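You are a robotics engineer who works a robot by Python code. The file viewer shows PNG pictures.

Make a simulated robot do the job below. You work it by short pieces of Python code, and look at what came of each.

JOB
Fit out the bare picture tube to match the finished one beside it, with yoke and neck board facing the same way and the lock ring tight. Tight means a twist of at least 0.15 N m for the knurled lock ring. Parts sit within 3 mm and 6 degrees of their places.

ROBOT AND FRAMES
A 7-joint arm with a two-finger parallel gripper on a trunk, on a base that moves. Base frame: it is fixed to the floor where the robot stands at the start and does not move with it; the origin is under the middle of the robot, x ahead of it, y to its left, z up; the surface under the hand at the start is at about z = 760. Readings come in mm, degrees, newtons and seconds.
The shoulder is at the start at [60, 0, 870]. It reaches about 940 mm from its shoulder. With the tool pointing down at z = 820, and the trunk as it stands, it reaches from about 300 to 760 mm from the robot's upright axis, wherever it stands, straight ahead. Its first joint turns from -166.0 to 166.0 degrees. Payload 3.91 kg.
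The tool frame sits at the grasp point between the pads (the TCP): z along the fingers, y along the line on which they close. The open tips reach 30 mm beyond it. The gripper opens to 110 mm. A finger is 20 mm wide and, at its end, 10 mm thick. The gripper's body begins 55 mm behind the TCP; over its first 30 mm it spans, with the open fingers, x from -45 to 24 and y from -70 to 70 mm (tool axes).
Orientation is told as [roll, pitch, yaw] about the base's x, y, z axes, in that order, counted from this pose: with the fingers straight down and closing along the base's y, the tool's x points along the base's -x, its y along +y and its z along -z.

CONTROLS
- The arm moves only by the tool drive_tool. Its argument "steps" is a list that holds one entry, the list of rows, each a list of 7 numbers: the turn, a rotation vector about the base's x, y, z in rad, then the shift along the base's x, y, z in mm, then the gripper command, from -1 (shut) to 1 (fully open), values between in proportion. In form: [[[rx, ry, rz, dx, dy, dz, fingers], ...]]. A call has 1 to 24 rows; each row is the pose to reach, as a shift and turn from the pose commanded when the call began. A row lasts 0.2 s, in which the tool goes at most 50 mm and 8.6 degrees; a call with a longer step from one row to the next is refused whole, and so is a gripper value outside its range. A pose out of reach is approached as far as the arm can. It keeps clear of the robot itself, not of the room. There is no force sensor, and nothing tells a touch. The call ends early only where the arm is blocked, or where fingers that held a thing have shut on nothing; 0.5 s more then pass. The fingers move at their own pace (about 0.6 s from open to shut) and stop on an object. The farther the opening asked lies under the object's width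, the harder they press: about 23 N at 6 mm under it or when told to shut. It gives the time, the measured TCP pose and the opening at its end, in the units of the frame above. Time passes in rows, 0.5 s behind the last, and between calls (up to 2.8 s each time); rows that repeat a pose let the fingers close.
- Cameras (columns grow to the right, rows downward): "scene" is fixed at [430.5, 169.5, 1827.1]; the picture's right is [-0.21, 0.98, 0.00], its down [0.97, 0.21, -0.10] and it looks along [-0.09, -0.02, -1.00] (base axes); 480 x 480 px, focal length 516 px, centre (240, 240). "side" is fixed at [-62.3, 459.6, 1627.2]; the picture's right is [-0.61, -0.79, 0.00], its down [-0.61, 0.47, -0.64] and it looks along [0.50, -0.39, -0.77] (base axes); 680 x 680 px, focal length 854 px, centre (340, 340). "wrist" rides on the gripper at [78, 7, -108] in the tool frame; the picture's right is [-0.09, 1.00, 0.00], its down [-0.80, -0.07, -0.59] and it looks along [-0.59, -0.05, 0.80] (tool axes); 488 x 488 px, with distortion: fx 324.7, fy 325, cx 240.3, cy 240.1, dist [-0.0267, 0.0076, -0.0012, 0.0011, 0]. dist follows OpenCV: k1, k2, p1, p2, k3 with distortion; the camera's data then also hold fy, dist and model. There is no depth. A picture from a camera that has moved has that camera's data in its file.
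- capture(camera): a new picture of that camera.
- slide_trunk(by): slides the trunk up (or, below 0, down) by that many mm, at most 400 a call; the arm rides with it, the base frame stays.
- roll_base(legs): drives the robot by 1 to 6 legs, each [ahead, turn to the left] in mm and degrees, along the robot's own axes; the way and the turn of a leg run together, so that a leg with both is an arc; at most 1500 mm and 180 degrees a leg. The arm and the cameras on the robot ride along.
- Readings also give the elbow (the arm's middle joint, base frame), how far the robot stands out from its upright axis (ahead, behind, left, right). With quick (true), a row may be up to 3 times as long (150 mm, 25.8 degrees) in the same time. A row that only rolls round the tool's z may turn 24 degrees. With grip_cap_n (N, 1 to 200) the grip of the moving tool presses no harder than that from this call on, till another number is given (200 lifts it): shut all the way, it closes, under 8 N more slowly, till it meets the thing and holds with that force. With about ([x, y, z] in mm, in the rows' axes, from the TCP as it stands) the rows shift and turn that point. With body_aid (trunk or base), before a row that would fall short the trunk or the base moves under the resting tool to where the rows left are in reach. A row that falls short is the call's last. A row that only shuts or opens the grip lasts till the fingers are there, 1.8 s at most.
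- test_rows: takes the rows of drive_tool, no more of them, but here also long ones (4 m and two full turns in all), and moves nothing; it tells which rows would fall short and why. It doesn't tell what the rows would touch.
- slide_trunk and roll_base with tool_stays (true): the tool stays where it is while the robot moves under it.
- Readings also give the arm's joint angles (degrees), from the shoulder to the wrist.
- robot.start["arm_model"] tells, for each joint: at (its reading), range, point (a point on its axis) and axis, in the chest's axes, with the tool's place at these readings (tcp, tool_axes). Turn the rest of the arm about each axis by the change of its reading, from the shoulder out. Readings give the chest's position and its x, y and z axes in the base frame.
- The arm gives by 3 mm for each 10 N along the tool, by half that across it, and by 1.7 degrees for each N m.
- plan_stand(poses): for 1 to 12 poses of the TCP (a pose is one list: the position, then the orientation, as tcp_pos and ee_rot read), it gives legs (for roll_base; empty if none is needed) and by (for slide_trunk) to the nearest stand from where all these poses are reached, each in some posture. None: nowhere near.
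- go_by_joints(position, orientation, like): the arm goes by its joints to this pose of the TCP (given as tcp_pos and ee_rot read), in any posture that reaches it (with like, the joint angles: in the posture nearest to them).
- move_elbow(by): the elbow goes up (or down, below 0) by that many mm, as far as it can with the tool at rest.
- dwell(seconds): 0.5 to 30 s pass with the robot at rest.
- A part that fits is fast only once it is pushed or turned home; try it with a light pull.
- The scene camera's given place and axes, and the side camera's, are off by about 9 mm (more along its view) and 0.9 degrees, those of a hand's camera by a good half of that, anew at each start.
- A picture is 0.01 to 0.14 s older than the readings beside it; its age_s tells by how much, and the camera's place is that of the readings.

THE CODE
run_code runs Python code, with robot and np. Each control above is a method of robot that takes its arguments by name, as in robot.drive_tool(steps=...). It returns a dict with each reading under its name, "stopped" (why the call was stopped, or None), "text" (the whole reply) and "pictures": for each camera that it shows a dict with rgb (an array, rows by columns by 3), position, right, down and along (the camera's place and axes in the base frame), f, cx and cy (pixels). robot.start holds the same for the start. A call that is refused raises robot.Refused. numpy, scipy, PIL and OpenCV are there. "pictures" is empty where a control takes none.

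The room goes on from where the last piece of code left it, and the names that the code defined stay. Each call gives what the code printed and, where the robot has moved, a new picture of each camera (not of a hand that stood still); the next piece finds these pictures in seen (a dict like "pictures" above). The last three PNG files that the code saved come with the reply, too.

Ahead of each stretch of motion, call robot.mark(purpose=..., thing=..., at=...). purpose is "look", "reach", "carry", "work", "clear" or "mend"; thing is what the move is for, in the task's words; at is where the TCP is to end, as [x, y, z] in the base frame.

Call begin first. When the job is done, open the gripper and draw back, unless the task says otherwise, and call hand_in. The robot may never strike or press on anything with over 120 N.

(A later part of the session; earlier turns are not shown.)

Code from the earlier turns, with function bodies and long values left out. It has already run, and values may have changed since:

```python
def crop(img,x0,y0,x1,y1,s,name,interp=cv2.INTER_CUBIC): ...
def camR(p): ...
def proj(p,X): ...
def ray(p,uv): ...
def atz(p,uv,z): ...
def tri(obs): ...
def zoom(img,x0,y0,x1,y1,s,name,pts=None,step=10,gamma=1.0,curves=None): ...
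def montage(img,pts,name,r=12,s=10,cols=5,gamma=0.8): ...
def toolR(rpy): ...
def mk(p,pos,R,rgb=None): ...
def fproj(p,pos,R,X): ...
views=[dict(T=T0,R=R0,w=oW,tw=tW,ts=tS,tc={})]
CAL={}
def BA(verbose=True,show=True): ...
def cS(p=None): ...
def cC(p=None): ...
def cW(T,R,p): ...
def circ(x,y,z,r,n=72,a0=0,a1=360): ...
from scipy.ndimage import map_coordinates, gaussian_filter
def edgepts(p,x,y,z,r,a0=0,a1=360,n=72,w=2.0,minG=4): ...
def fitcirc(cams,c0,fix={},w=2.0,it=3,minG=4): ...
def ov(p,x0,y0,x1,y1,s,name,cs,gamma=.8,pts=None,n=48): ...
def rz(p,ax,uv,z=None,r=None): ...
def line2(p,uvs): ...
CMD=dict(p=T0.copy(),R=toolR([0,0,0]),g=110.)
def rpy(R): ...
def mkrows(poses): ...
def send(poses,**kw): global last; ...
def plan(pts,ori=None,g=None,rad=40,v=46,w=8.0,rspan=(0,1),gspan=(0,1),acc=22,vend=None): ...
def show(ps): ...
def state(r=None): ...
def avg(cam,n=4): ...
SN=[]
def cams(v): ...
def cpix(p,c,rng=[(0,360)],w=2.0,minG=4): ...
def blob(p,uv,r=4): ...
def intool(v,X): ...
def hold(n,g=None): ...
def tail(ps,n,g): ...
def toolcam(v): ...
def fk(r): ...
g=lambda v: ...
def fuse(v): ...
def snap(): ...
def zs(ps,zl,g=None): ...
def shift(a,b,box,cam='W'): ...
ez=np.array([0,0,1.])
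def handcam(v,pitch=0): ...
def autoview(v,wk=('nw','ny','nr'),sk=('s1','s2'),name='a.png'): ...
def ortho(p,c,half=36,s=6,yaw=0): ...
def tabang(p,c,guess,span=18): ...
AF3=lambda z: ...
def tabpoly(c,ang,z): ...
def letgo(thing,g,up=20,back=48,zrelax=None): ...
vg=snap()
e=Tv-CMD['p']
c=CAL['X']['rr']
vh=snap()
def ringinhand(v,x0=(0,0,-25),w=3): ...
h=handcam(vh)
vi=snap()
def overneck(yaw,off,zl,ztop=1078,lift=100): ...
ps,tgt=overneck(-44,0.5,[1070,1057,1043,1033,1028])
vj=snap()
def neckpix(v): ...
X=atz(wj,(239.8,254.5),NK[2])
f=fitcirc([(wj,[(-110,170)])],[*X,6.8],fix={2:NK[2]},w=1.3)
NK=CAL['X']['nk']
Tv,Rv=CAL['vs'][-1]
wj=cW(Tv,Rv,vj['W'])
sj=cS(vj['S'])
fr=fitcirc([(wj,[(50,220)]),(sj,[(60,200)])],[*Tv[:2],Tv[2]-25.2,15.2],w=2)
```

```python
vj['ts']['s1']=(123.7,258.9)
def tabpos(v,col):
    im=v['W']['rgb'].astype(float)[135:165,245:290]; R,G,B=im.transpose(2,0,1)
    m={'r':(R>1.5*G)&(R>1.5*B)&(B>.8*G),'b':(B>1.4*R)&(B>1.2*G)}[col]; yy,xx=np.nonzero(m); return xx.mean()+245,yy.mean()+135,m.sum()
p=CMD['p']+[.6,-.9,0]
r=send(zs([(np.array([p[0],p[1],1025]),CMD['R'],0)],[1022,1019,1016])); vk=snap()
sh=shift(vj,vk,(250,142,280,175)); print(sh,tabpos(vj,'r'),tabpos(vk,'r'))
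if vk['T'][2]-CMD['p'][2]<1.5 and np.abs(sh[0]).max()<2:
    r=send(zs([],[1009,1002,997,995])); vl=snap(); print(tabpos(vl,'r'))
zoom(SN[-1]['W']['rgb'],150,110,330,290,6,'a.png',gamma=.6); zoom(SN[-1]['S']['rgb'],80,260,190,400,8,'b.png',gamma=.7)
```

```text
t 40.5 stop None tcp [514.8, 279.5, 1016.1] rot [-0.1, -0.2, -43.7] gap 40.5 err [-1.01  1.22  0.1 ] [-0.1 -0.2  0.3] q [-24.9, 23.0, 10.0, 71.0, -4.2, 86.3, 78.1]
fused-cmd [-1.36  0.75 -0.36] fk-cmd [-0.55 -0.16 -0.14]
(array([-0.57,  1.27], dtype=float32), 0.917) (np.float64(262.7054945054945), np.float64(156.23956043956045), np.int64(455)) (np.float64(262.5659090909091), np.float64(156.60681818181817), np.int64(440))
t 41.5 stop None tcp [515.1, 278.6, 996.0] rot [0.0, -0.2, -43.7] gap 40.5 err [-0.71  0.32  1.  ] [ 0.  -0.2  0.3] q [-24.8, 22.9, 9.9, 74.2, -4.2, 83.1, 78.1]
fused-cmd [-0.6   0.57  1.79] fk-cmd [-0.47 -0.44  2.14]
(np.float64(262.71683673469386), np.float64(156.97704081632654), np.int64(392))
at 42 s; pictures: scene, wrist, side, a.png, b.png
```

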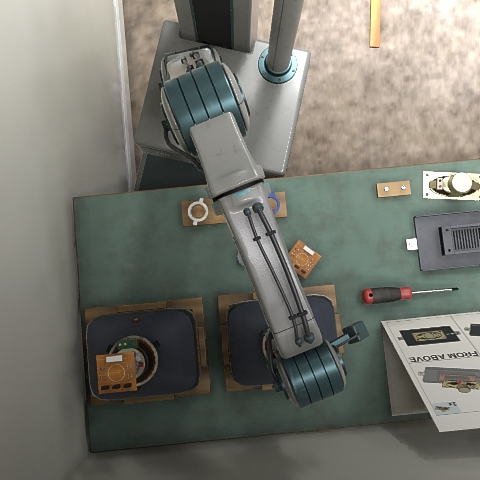

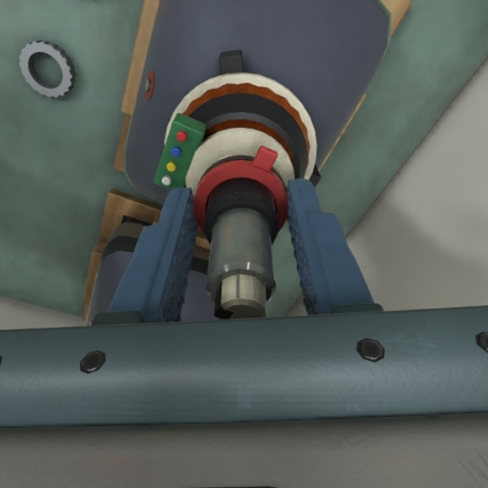

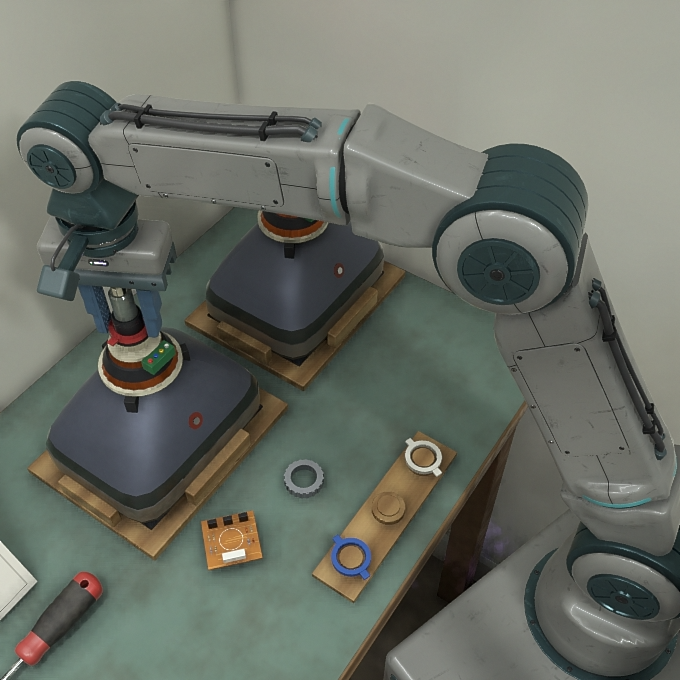

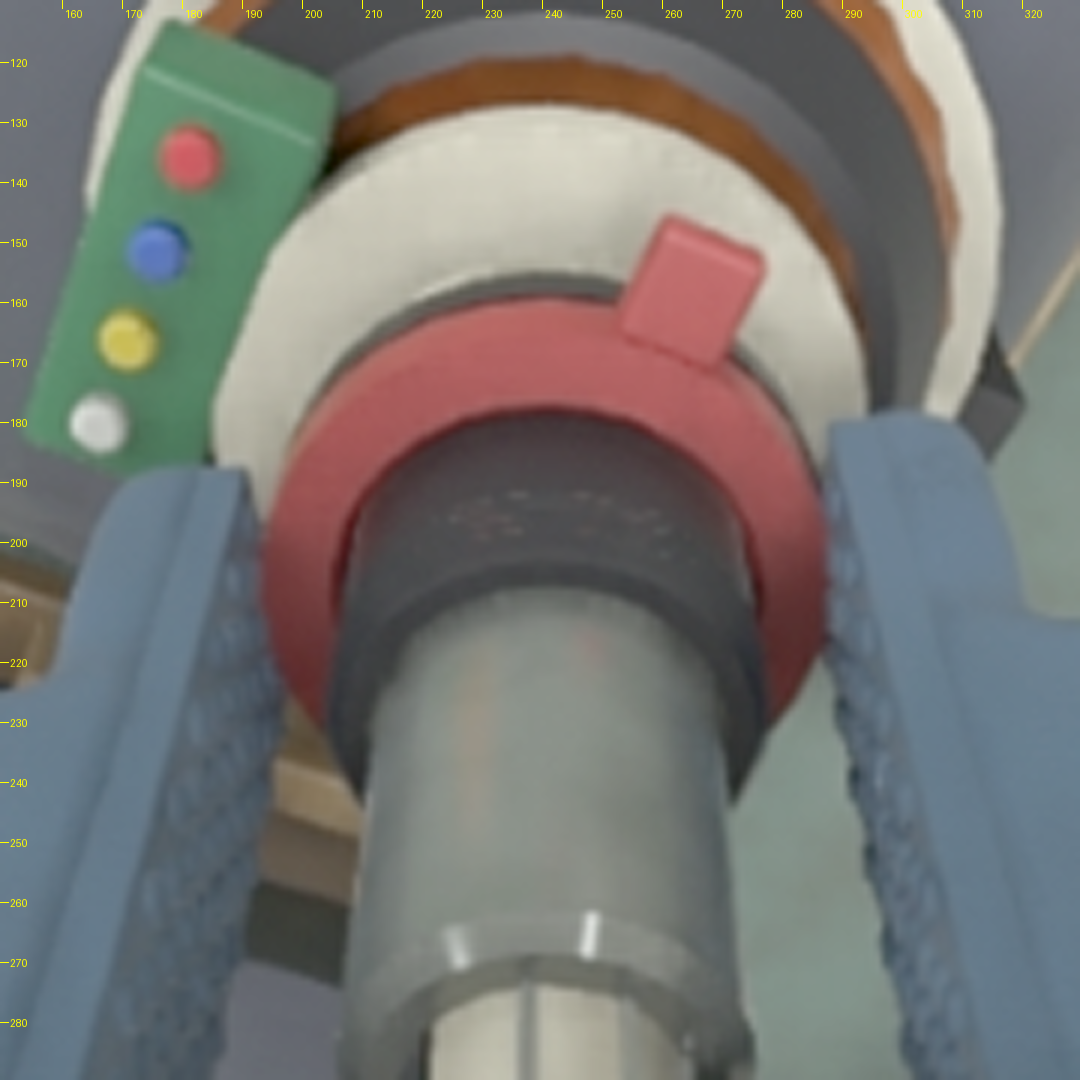

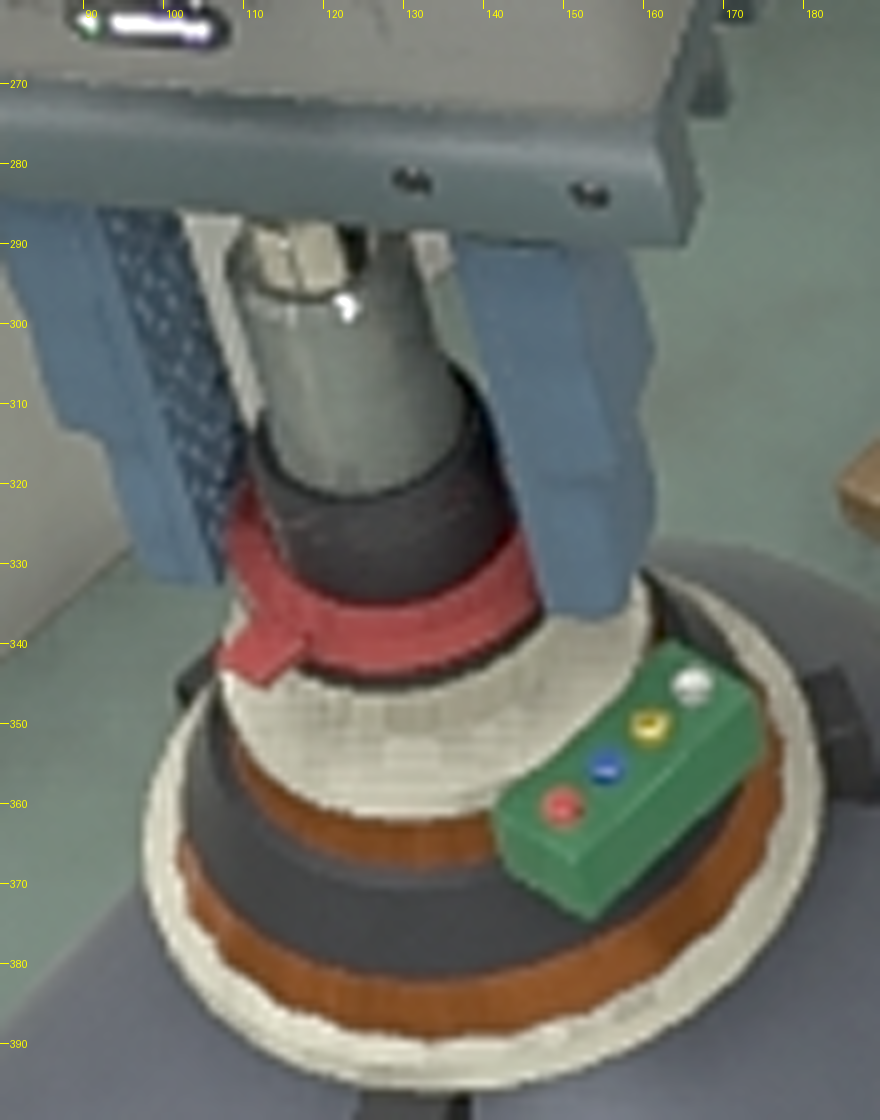

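```python
def letgo_up(thing,g,ztop=1068,to=None):
    p0=CMD['p'].copy(); end=np.array([p0[0],p0[1],ztop])
    robot.mark(purpose='clear',thing=thing,at=end.tolist())
    return send(hold(1,g)+[(p,R,g) for p,R,_ in plan([end],acc=20,vend=30)])
letgo_up('red ring',56)
c=CAL['X']['rw']; tg=c+[-.2,-.2,25.3]
robot.mark(purpose='reach',thing='white ring',at=tg.tolist())
p0=CMD['p']; d=tg-p0; d[2]=0; d/=np.linalg.norm(d)
ps=plan([p0+75*d+6*ez,tg+110*ez,tg],12,56,rad=[45,65],rspan=(0.05,.75),vend=11)
print(robot.test_rows(steps=[mkrows(ps)])['text']); show(ps)
r=send(ps); print(r['chest position']); vm=snap()
h=handcam(vm); print(fitcirc([(h,[(3,95),(-100,-32)])],[0,0,-25,21],fix={3:21.02},w=4))
```

```text
t 43.2 stop None tcp [514.5, 279.1, 1068.4] rot [0.1, -0.3, -44.2] gap 55.8 err [-1.31  0.82  0.4 ] [ 0.1 -0.3 -0.2] q [-25.7, 24.1, 9.7, 60.5, -4.2, 95.5, 78.4]
every row is in reach
[ 506.76  269.   1069.04] [  0.     0.   -41.85] 56.0
[ 482.59  244.24 1070.7 ] [  0.     0.   -35.69] 56.0
[ 451.95  212.85 1060.45] [  0.     0.   -29.54] 56.0
[ 424.93  185.17 1037.  ] [  0.     0.   -23.38] 56.0
[ 398.66  158.26 1011.74] [  0.     0.   -17.23] 56.0
[372.38 131.34 986.48] [  0.     0.   -11.08] 56.0
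[346.11 104.43 961.23] [ 0.    0.   -4.92] 56.0
[321.08  78.79 933.67] [-0.    0.    1.23] 56.0
[304.16  61.45 895.78] [0.   0.   7.38] 56.0
[298.85  56.01 857.69] [ 0.  0. 12.] 56.0
[298.74  55.89 829.52] [ 0.  0. 12.] 56.0
[298.74  55.89 812.19] [ 0.  0. 12.] 56.0
[298.74  55.89 805.69] [ 0.  0. 12.] 56.0
t 46.2 stop None tcp [298.2, 56.1, 805.3] rot [-0.2, -0.1, 12.1] gap 55.8 err [-0.54  0.21 -0.39] [-0.2 -0.1  0.1] q [-17.0, -7.3, -3.5, 146.8, -1.0, 40.5, 2.1]
[-0.1, -0.4, 870.8]
fused-cmd [ 0.21  0.55 -0.06] fk-cmd [ 0.1  -0.73  0.31]
(array([  0.38,   0.42, -25.68,  21.02]), 0.1, [40])
at 46 s; pictures: scene, wrist, side
```

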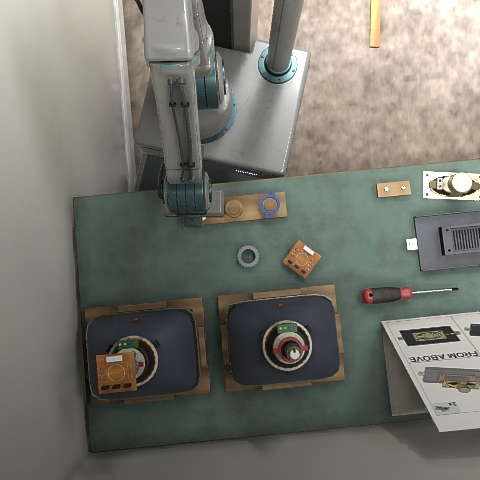

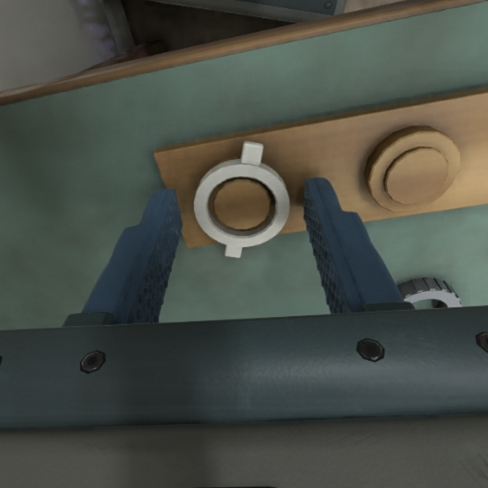

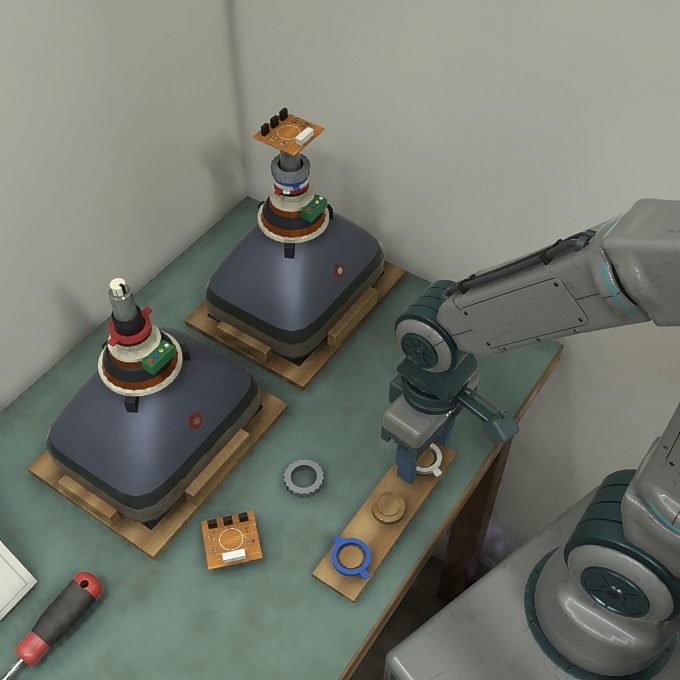

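```python
def tabinhand(v,c,guess,z=None):
    h=handcam(v); out=[]
    for g in (guess,guess+180):
        a=np.arange(g-20,g+20.01,.1); prof=0
        for r in (24.5,25.5,26.5,27.5):
            uv=proj(h,np.c_[c[0]+r*np.cos(np.radians(a)),c[1]+r*np.sin(np.radians(a)),np.full(len(a),c[2]-1.2)])
            prof=prof+np.stack([map_coordinates(h['rgb'][...,k].astype(float),[uv[:,1],uv[:,0]],order=1) for k in range(3)],1)/4
        gr=gaussian_filter(np.linalg.norm(np.gradient(prof,axis=0),axis=1),6); n=176
        sc=np.sqrt(gr[:-n]*gr[n:]); out.append(a[sc.argmax()+n//2]-(g-guess))
    return out
r=send(hold(1,0),grip_cap_n=16); vn=snap()
f=fitcirc([(handcam(vn),[(3,80),(-80,-32)])],[0.3,0,-25.6,21],fix={2:-25.3,3:21.02},w=3); ta=tabinhand(vn,f[0],-14); print(f,ta)
if r['stopped'] is None and 39<r['finger_gap']<43 and abs(np.mean(ta)+14)<4:
    NK0=NK.copy(); NK=np.array([516.0,278.2,1031])
    ps,tgt=overneck(-47-np.mean(ta),f[0][0],[1070,1057,1043,1033,1027]); NK=NK0
    robot.mark(purpose='carry',thing='white ring',at=[tgt[0],tgt[1],1002.3])
    r=send(ps); vo=snap()
def centring(v,zr,rin=15.2,name='a.png'):
    """neck axis against the held ring's bore, both in the frame riding on the hand"""
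    h=handcam(v); dz=v['T'][2]
    fn=fitcirc([(h,[(-75,75)])],[0.3,0,1030.9-dz,6.75],fix={2:1030.9-dz,3:6.8},w=4)
    fd=fitcirc([(h,[(100,175)])],[0.3,0,948.4-dz,26.8],fix={2:948.4-dz,3:26.8},w=3)
    fr=fitcirc([(h,[(80,280)])],[0.3,0,zr,rin],fix={2:zr},w=2.5)
    w=cams(v)[2]; e=[]
    for k in ('nw','ny','nr'):
        X=CAL['X'][k]; uv=blob(w,proj(w,X)[0],3.2*325/np.linalg.norm(X-w['position'])*1.15); e.append(atz(w,uv,X[2])-X)
    ax=np.array([515.45,278.8,990])+np.mean(e,0); q=(ax-v['T'])@v['R']*[-1,1,-1]
    print('neck top',fn,'\naxis by pins',q,np.std(e,0),'\nring',fr)
    ov(h,150,110,330,290,6,name,[fn[0],fr[0]],gamma=.6,n=36)
    d=(fn[0][:2]+q[:2])/2-fr[0][:2]; t=np.radians(rpy(v['R'])[2])
    d=np.array([d[0]*np.cos(t)-d[1]*np.sin(t),d[0]*np.sin(t)+d[1]*np.cos(t),0]); print('shift by',d); return d
centring(vj,-25.3); centring(vk,-25.3)
d=centring(vo,-25.3)
```

```text
t 47.3 stop None tcp [298.1, 56.3, 805.7] rot [-0.2, -0.1, 12.1] gap 40.3 err [-0.64  0.41  0.01] [-0.2 -0.1  0.1] q [-17.0, -7.4, -3.5, 146.8, -1.0, 40.6, 2.2]
fused-cmd [0.06 0.8  0.34] fk-cmd [-0.23 -0.78  0.74]
(array([ -0.22,   0.1 , -25.3 ,  21.02]), 0.13, [31]) [np.float64(-14.099999999999717), np.float64(-14.100000000001131)]
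t 51.3 stop None tcp [516.9, 278.6, 1026.2] rot [0.1, 0.0, -32.9] gap 40.5 err [ 0.72  0.52 -0.8 ] [ 0.1  0.  -0. ] q [-25.8, 23.2, 8.5, 68.9, -3.2, 88.2, 66.6]
fused-cmd [ 0.46  0.67 -1.06] fk-cmd [-0.27  0.08 -0.22]
neck top (array([ 2.09, -0.36,  3.31,  6.8 ]), 0.24, [37]) 
axis by pins [  1.25  -0.38 -37.6 ] [0.04 0.07 0.  ] 
ring (array([ -0.36,   0.05, -25.3 ,  14.97]), 0.19, [46])
shift by [ 1.18 -1.71  0.  ]
neck top (array([ 0.55,  0.34, 15.26,  6.8 ]), 0.35, [36]) 
axis by pins [ -0.09   0.26 -25.64] [0.07 0.03 0.  ] 
ring (array([  0.15,  -0.05, -25.3 ,  15.39]), 0.17, [46])
shift by [0.3 0.2 0. ]
neck top (array([-1.1 , -0.23,  4.96,  6.8 ]), 0.14, [37]) 
axis by pins [ -0.86  -0.   -35.94] [0.08 0.03 0.  ] 
ring (array([ -0.72,   0.12, -25.3 ,  15.04]), 0.1, [48])
shift by [-0.35 -0.07  0.  ]
at 51 s; pictures: scene, wrist, side, a.png
```

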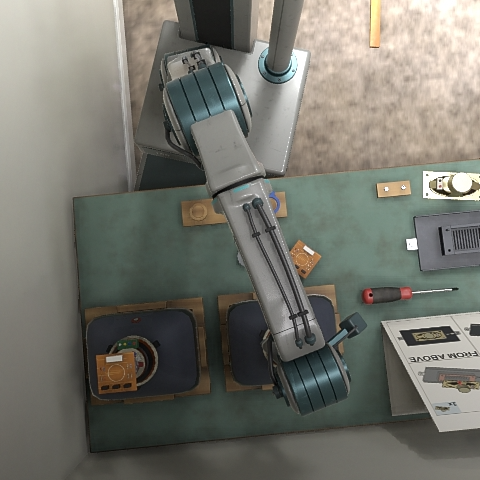

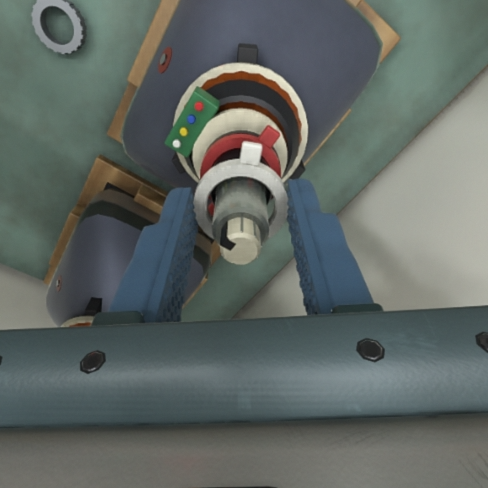

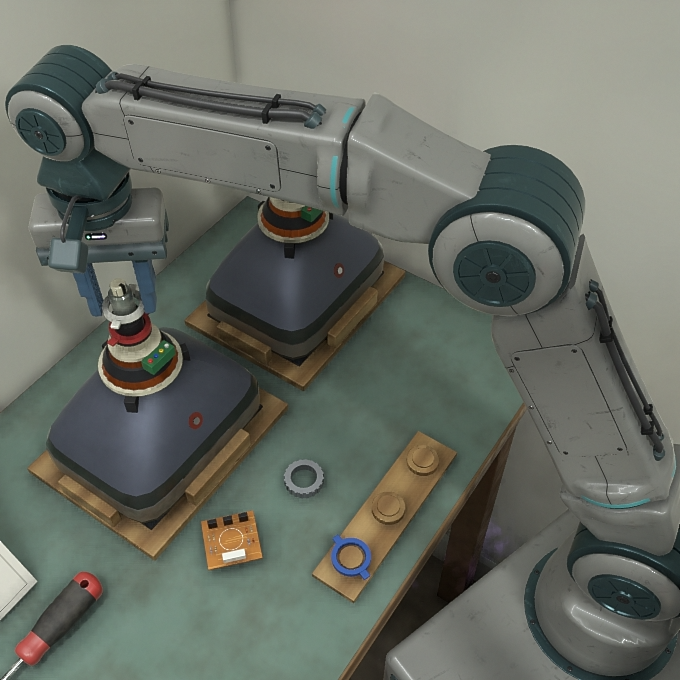

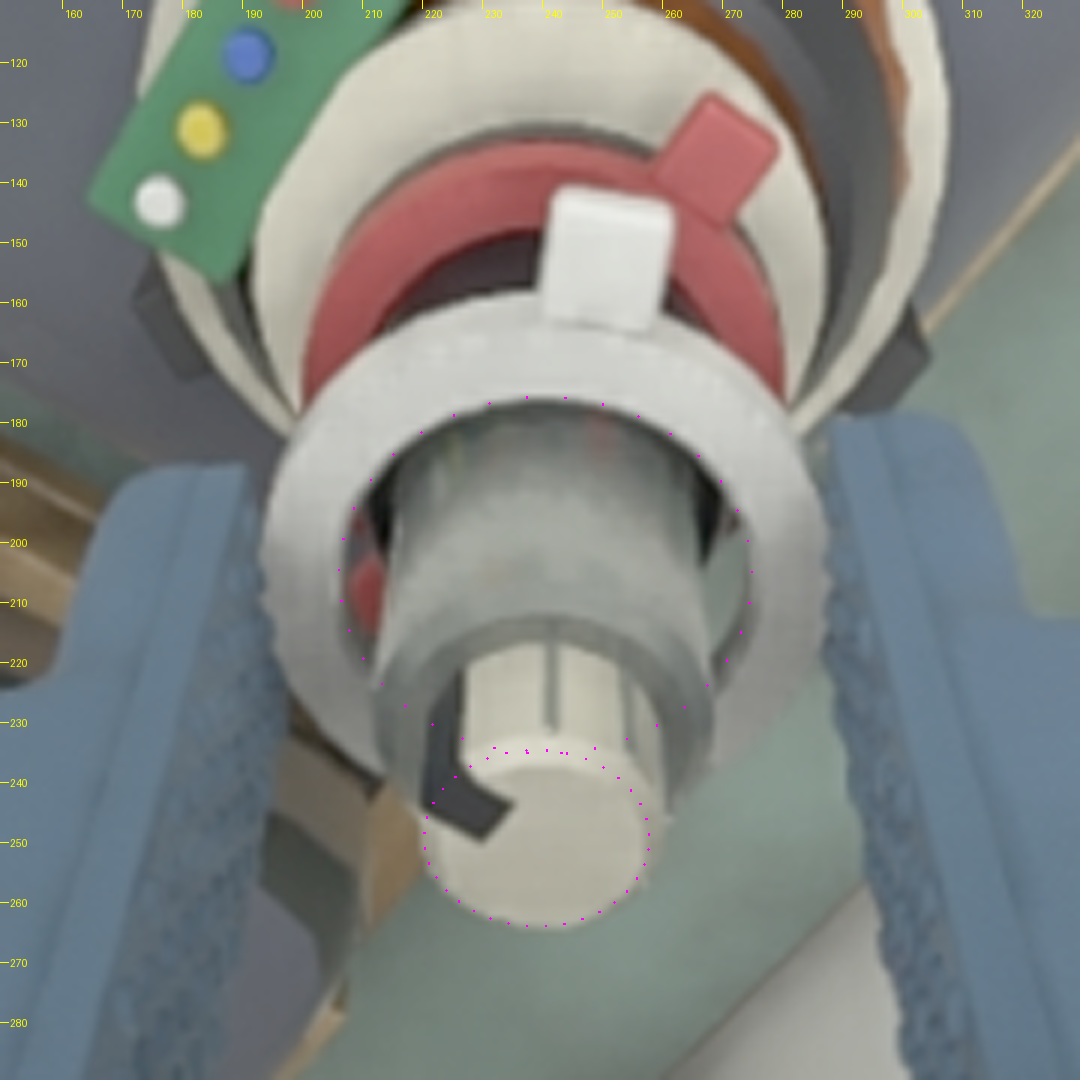

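```python
p=CMD['p']+[-.3,0,0]
r=send(zs([(np.array([p[0],p[1],1024]),CMD['R'],0)],[1021,1018,1015])); vp=snap()
sh=shift(vo,vp,(200,155,280,185)); print(sh)
if vp['T'][2]-CMD['p'][2]<1.5 and np.abs(sh[0]).max()<2:
    r=send(zs([],[1009,1004,1001.2])); vq=snap()
zoom(SN[-1]['W']['rgb'],150,110,330,290,6,'a.png',gamma=.8)
```

```text
t 52.3 stop None tcp [516.0, 278.4, 1014.8] rot [0.0, 0.0, -32.9] gap 40.5 err [ 0.12  0.32 -0.2 ] [ 0.  0. -0.] q [-25.8, 23.0, 8.4, 71.1, -3.2, 86.1, 66.6]
fused-cmd [-0.44 -0.2  -0.2 ] fk-cmd [-0.22  0.12  0.13]
(array([ 0.14, -0.12], dtype=float32), 0.975)
t 53.3 stop None tcp [516.5, 278.6, 1002.1] rot [0.0, -0.1, -32.9] gap 40.6 err [0.62 0.52 0.9 ] [ 0.  -0.1 -0. ] q [-25.7, 22.9, 8.4, 73.3, -3.2, 84.0, 66.6]
fused-cmd [0.59 0.09 0.47] fk-cmd [-0.44 -0.24  1.36]
at 53 s; pictures: scene, wrist, side, a.png
```

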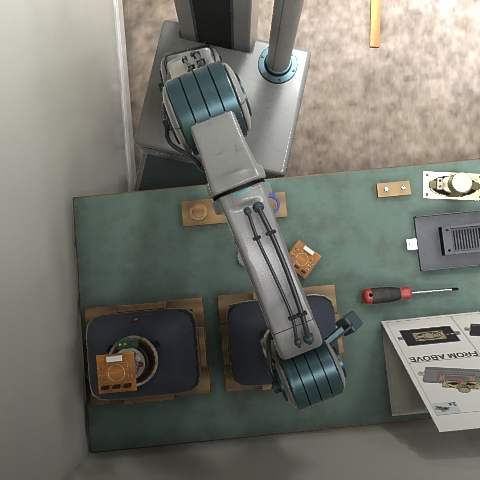

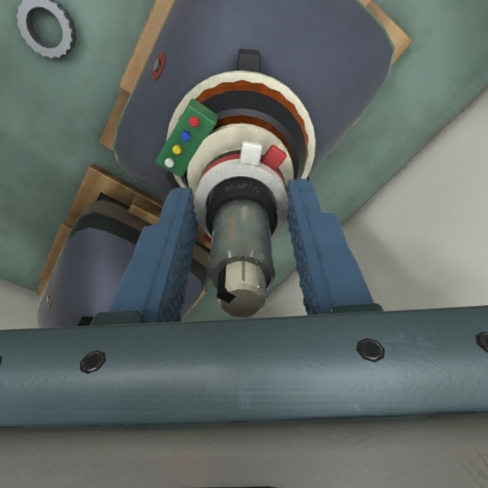

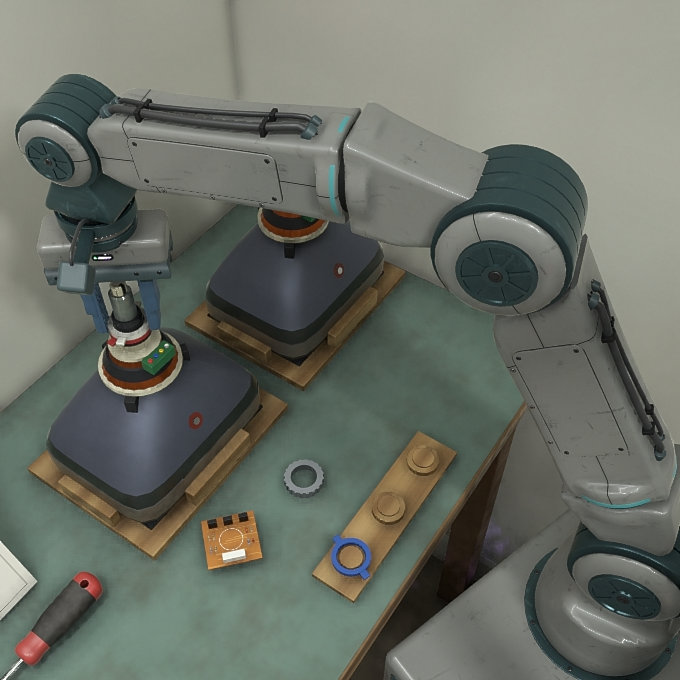

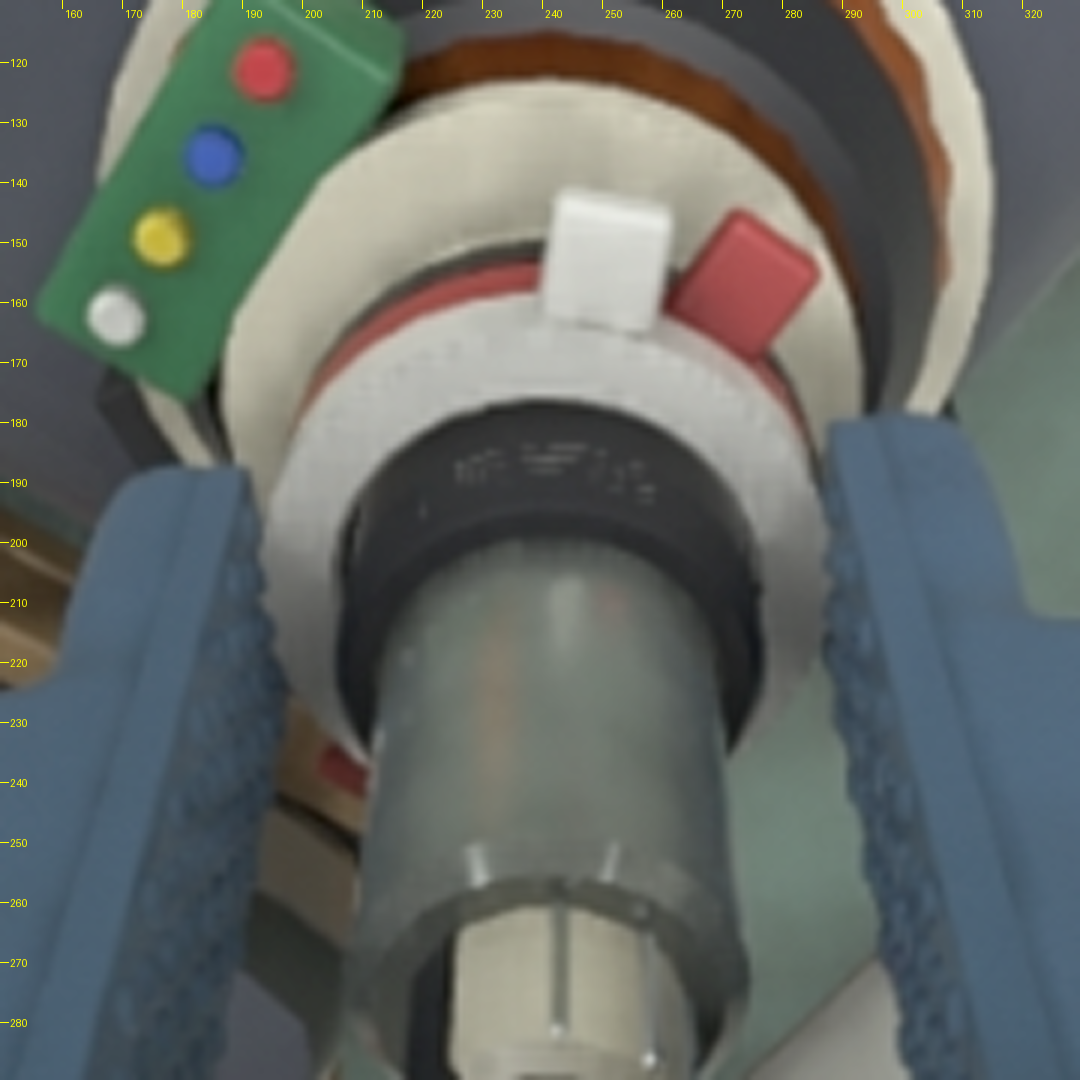

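```python
letgo_up('white ring',56)
c=CAL['X']['rb']; tg=c+[-.2,-.2,25.3]
robot.mark(purpose='reach',thing='blue ring',at=tg.tolist())
p0=CMD['p']; d=tg-p0; d[2]=0; d/=np.linalg.norm(d)
ps=plan([p0+75*d+6*ez,tg+110*ez,tg],12,56,rad=[45,65],rspan=(0.05,.75),vend=11)
r=send(ps); print(r['chest position']); vr=snap()
h=handcam(vr); print(fitcirc([(h,[(3,95),(-100,-32)])],[0,0,-25,21],fix={3:21.02},w=4))
```

```text
t 55.0 stop None tcp [515.4, 278.0, 1067.1] rot [0.1, -0.1, -32.9] gap 55.5 err [-0.48 -0.08 -0.9 ] [ 0.1 -0.1 -0. ] q [-26.3, 24.1, 8.3, 60.7, -3.3, 95.3, 66.4]
t 58.0 stop None tcp [252.9, 199.2, 805.6] rot [0.0, 0.0, 11.9] gap 55.5 err [ 0.55  0.78 -0.08] [ 0.   0.  -0.1] q [-29.6, -2.8, 16.1, 142.2, 1.1, 40.4, 32.8]
[-0.1, -0.3, 870.8]
fused-cmd [-0.32  0.8  -0.08] fk-cmd [-0.58  0.09 -0.04]
(array([  1.07,  -0.72, -25.47,  21.02]), 0.11, [40])
at 58 s; pictures: scene, wrist, side
```

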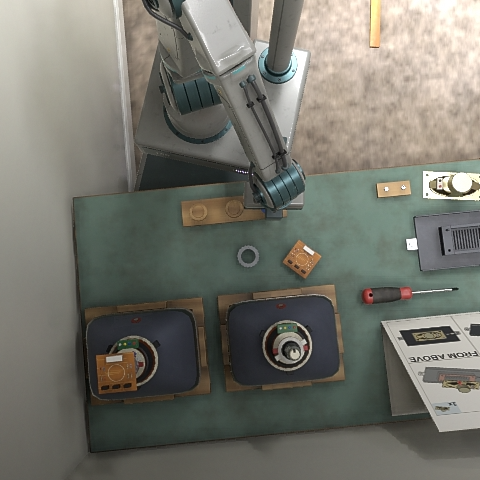

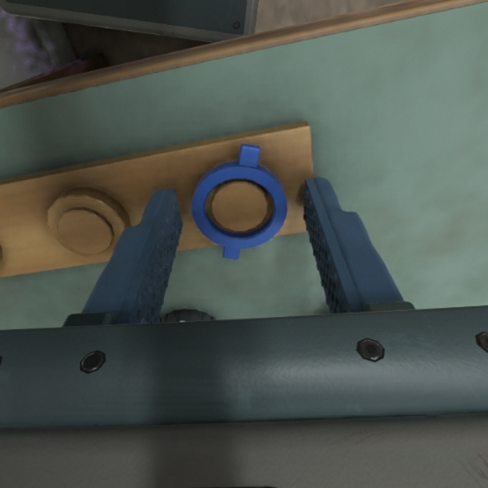

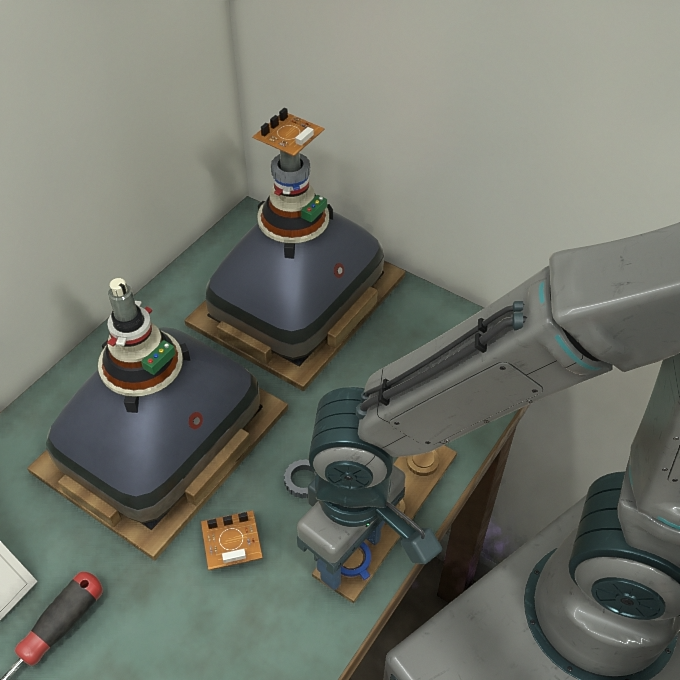

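```python
r=send(hold(1,0),grip_cap_n=16); vs_=snap()
f=fitcirc([(handcam(vs_),[(3,80),(-80,-32)])],[0.8,0,-25.4,21],fix={2:-25.2,3:21.02},w=3); ta=tabinhand(vs_,f[0],-14); print(f,ta)
if r['stopped'] is None and 39<r['finger_gap']<43 and abs(np.mean(ta)+14)<4:
    NK0=NK.copy(); NK=np.array([515.7,278.3,1031])
    ps,tgt=overneck(-22-np.mean(ta),f[0][0],[1070,1057,1043,1033,1027]); NK=NK0
    robot.mark(purpose='carry',thing='blue ring',at=[tgt[0],tgt[1],1007.4])
    r=send(ps); vt=snap()
    d=centring(vt,-25.2)
```

```text
t 58.7 stop None tcp [252.2, 199.4, 804.8] rot [0.0, 0.0, 11.9] gap 40.6 err [-0.15  0.98 -0.88] [ 0.   0.  -0.1] q [-29.5, -2.8, 16.0, 142.3, 1.2, 40.3, 32.6]
fused-cmd [-0.42 -0.55 -0.93] fk-cmd [-0.44 -0.82 -0.48]
(array([  1.3 ,  -0.04, -25.2 ,  21.02]), 0.1, [31]) [np.float64(-13.899999999999714), np.float64(-14.100000000001131)]
t 62.8 stop None tcp [514.7, 277.7, 1026.4] rot [-0.1, -0.1, -7.9] gap 40.1 err [ 0.29 -0.78 -0.6 ] [-0.1 -0.1  0.1] q [-26.9, 22.9, 6.9, 69.1, -2.8, 88.2, 41.3]
fused-cmd [ 0.02 -0.56 -0.53] fk-cmd [ 0.38 -1.32  0.32]
neck top (array([0.79, 0.79, 4.43, 6.8 ]), 0.45, [30]) 
axis by pins [  0.84   0.86 -36.47] [0.05 0.03 0.  ] 
ring (array([  0.18,   0.22, -25.2 ,  14.78]), 0.19, [47])
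shift by [0.71 0.51 0.  ]
at 63 s; pictures: scene, wrist, side, a.png
```

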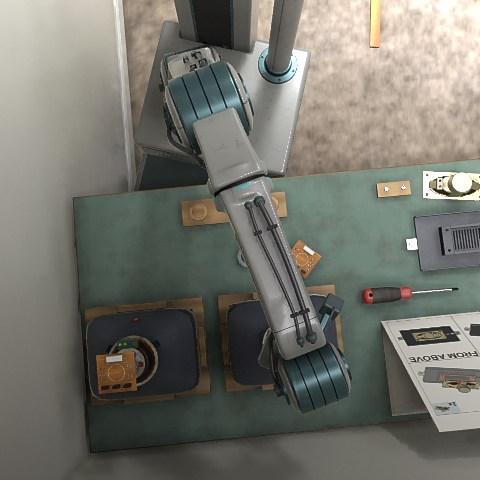

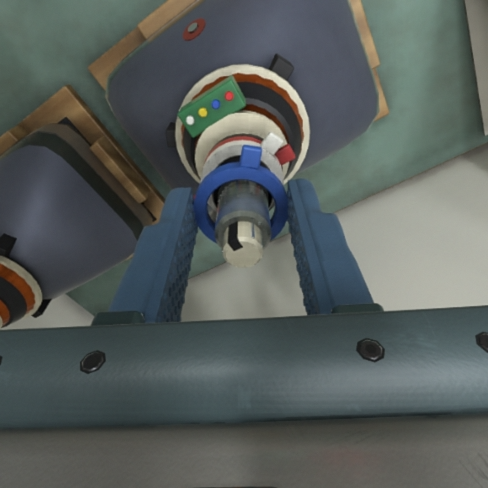

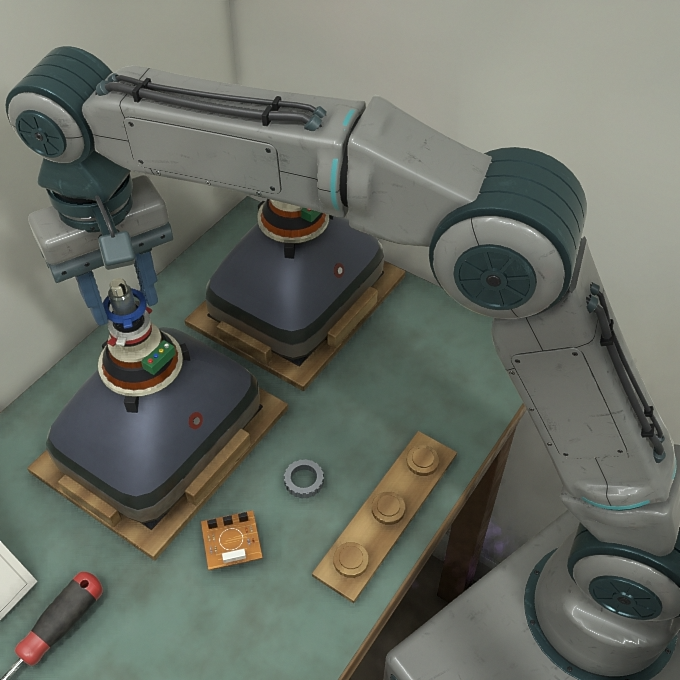

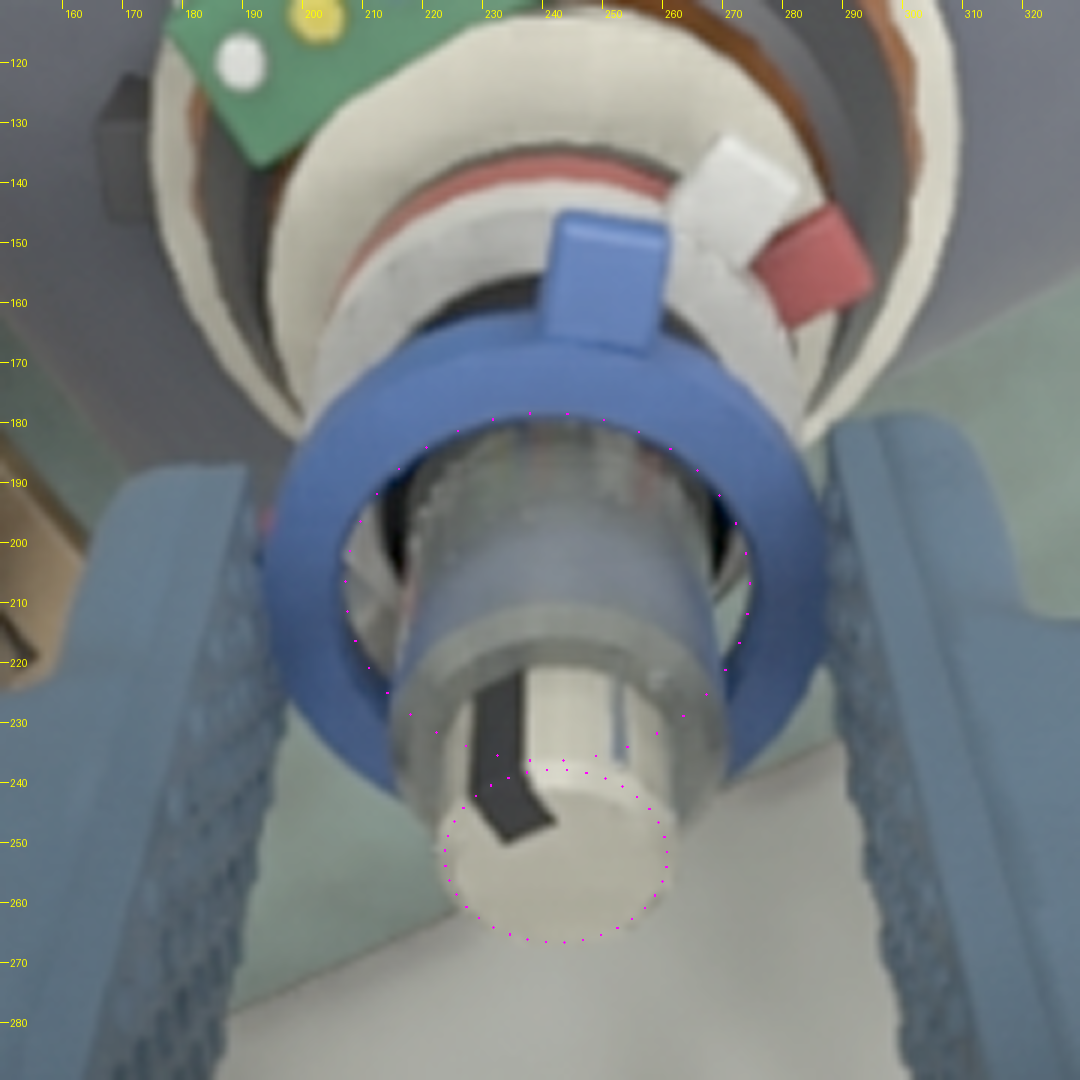

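```python
p=CMD['p']+[.4,.65,0]
r=send(zs([(np.array([p[0],p[1],1024]),CMD['R'],0)],[1021,1018,1015])); vu=snap()
sh=shift(vt,vu,(200,160,280,188)); print(sh)
if vu['T'][2]-CMD['p'][2]<1.5 and np.abs(sh[0]).max()<2:
    r=send(zs([],[1010,1006.5])); vv=snap()
zoom(SN[-1]['W']['rgb'],150,110,330,290,6,'a.png',gamma=.7)
```

```text
t 63.9 stop None tcp [514.1, 279.8, 1013.6] rot [-0.2, -0.1, -7.9] gap 40.1 err [-0.71  0.67 -1.4 ] [-0.2 -0.1  0.1] q [-27.0, 22.9, 6.9, 71.1, -2.9, 86.2, 41.5]
fused-cmd [-0.29 -0.06 -1.07] fk-cmd [-0.03 -0.48  0.07]
(array([-2.07,  1.83], dtype=float32), 0.738)
at 64 s; pictures: scene, wrist, side, a.png
```

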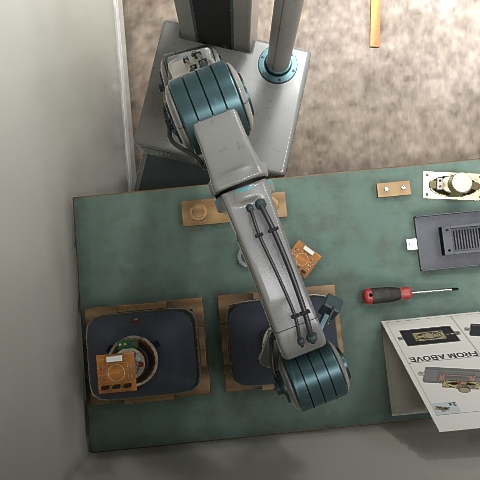

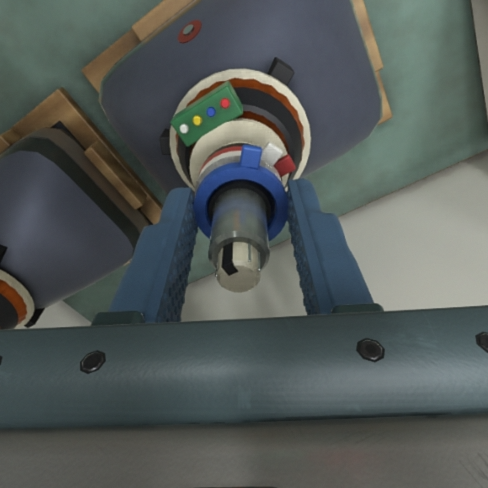

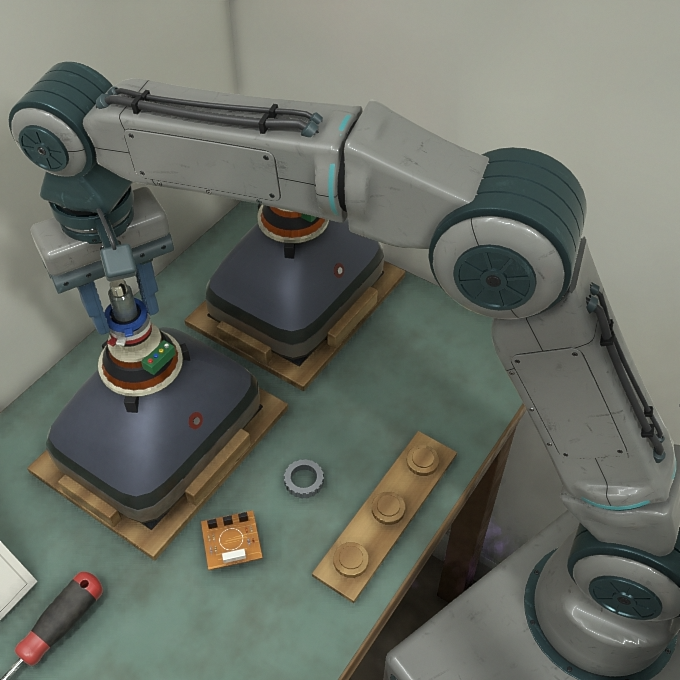

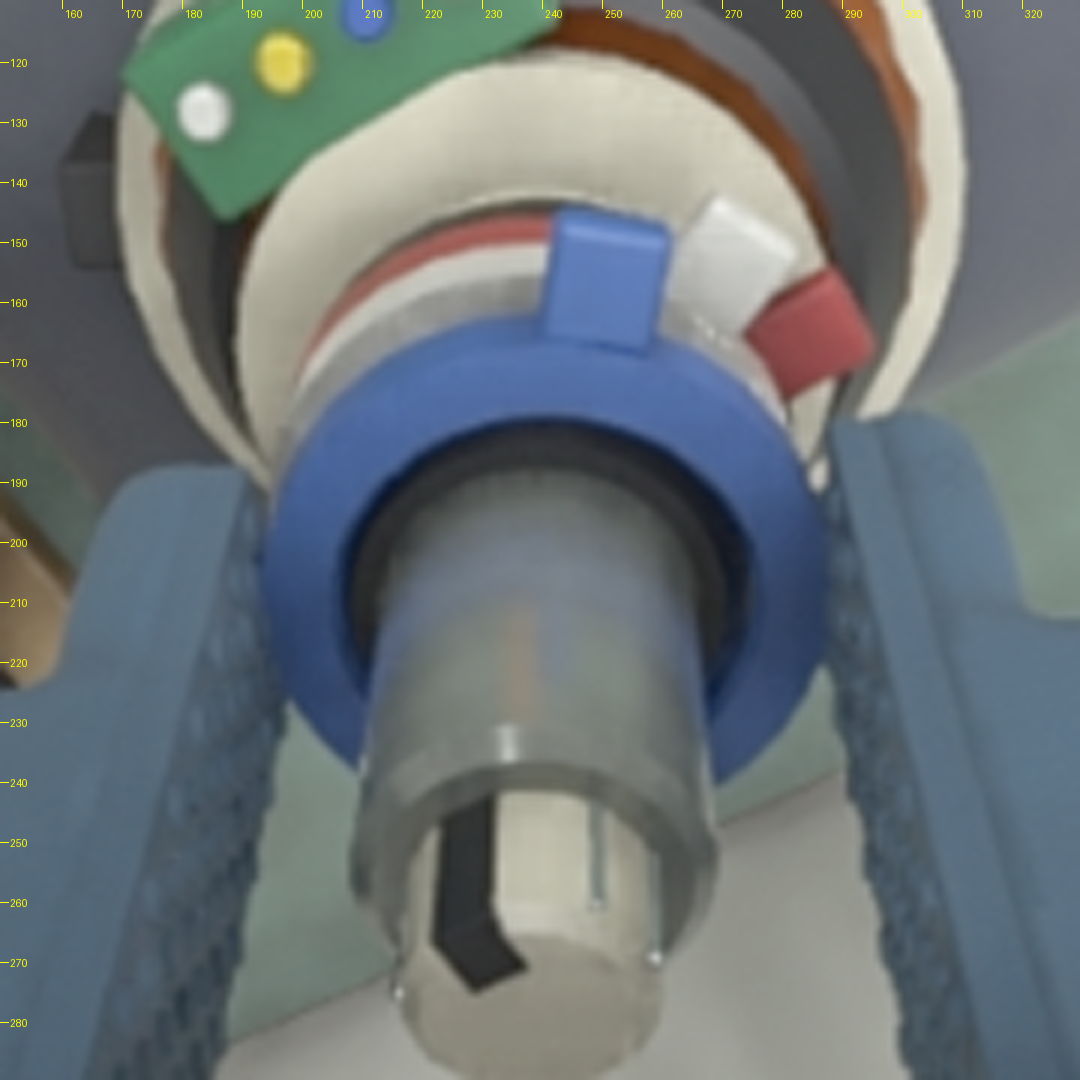

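```python
p=CMD['p']+[0,-.3,0]
r=send(zs([(np.array([p[0],p[1],1010]),CMD['R'],0)],[1006.3])); vv=snap()
zoom(vv['W']['rgb'],150,110,330,290,6,'a.png',gamma=.7)
if vv['T'][2]<1008.7:
    letgo_up('blue ring',56)
    c=CAL['X']['lk']; tg=c+[0,-.2,21]
    robot.mark(purpose='reach',thing='lock ring',at=tg.tolist())
    p0=CMD['p']; d=tg-p0; d[2]=0; d/=np.linalg.norm(d)
    ps=plan([p0+80*d+6*ez,tg+130*ez,tg+20*ez],80,62,rad=[45,65],rspan=(0,.95),vend=14,w=8.4)
    show(ps)
    r=send(ps); vw=snap()
    h=handcam(vw); z=c[2]-vw['T'][2]; print(z,fitcirc([h],[0,0,z,15],fix={2:z},w=3))
    zoom(vw['W']['rgb'],170,120,310,250,8,'b.png',gamma=.8)
```

```text
t 64.6 stop None tcp [515.5, 279.4, 1007.1] rot [-0.1, -0.1, -7.9] gap 40.1 err [0.69 0.57 0.8 ] [-0.1 -0.1  0.1] q [-26.9, 22.9, 6.9, 72.4, -2.8, 84.9, 41.4]
fused-cmd [-0.33  0.29  0.62] fk-cmd [ 0.14 -0.32  0.8 ]
t 66.1 stop None tcp [514.8, 278.5, 1068.1] rot [-0.1, -0.1, -7.9] gap 55.1 err [-0.01 -0.33  0.1 ] [-0.1 -0.1  0.1] q [-27.4, 23.9, 7.0, 60.8, -3.0, 95.4, 41.4]
[ 505.85  272.7  1068.81] [ 0.    0.   -0.28] 56.5
[ 481.94  256.35 1070.87] [0.   0.   7.44] 57.0
[ 451.67  235.64 1062.9 ] [ 0.    0.   15.16] 57.5
[ 429.09  220.19 1037.18] [ 0.    0.   22.88] 58.0
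[ 412.02  208.52 1005.36] [ 0.   0.  30.6] 58.5
[395.   196.87 973.5 ] [ 0.    0.   38.32] 59.0
[380.45 186.92 939.95] [ 0.    0.   46.04] 59.5
[371.   180.45 903.82] [ 0.    0.   53.75] 60.0
[366.95 177.69 866.24] [ 0.    0.   61.47] 60.5
[366.74 177.54 836.21] [ 0.    0.   69.19] 61.0
[366.74 177.54 817.73] [ 0.    0.   76.91] 61.5
[366.74 177.54 810.8 ] [ 0.  0. 80.] 62.0
t 68.9 stop None tcp [367.3, 177.8, 810.1] rot [0.2, -0.1, 80.3] gap 61.5 err [ 0.56  0.26 -0.7 ] [ 0.2 -0.1  0.3] q [-18.7, 7.4, 11.9, 129.0, -1.9, 43.9, -48.5]
fused-cmd [-0.14 -0.26 -0.55] fk-cmd [ 0.1  -0.83  0.14]
-40.45402653584779 (array([  0.64,   0.07, -40.45,  15.07]), 0.1, [90])
at 69 s; pictures: scene, wrist, side, a.png, b.png
```

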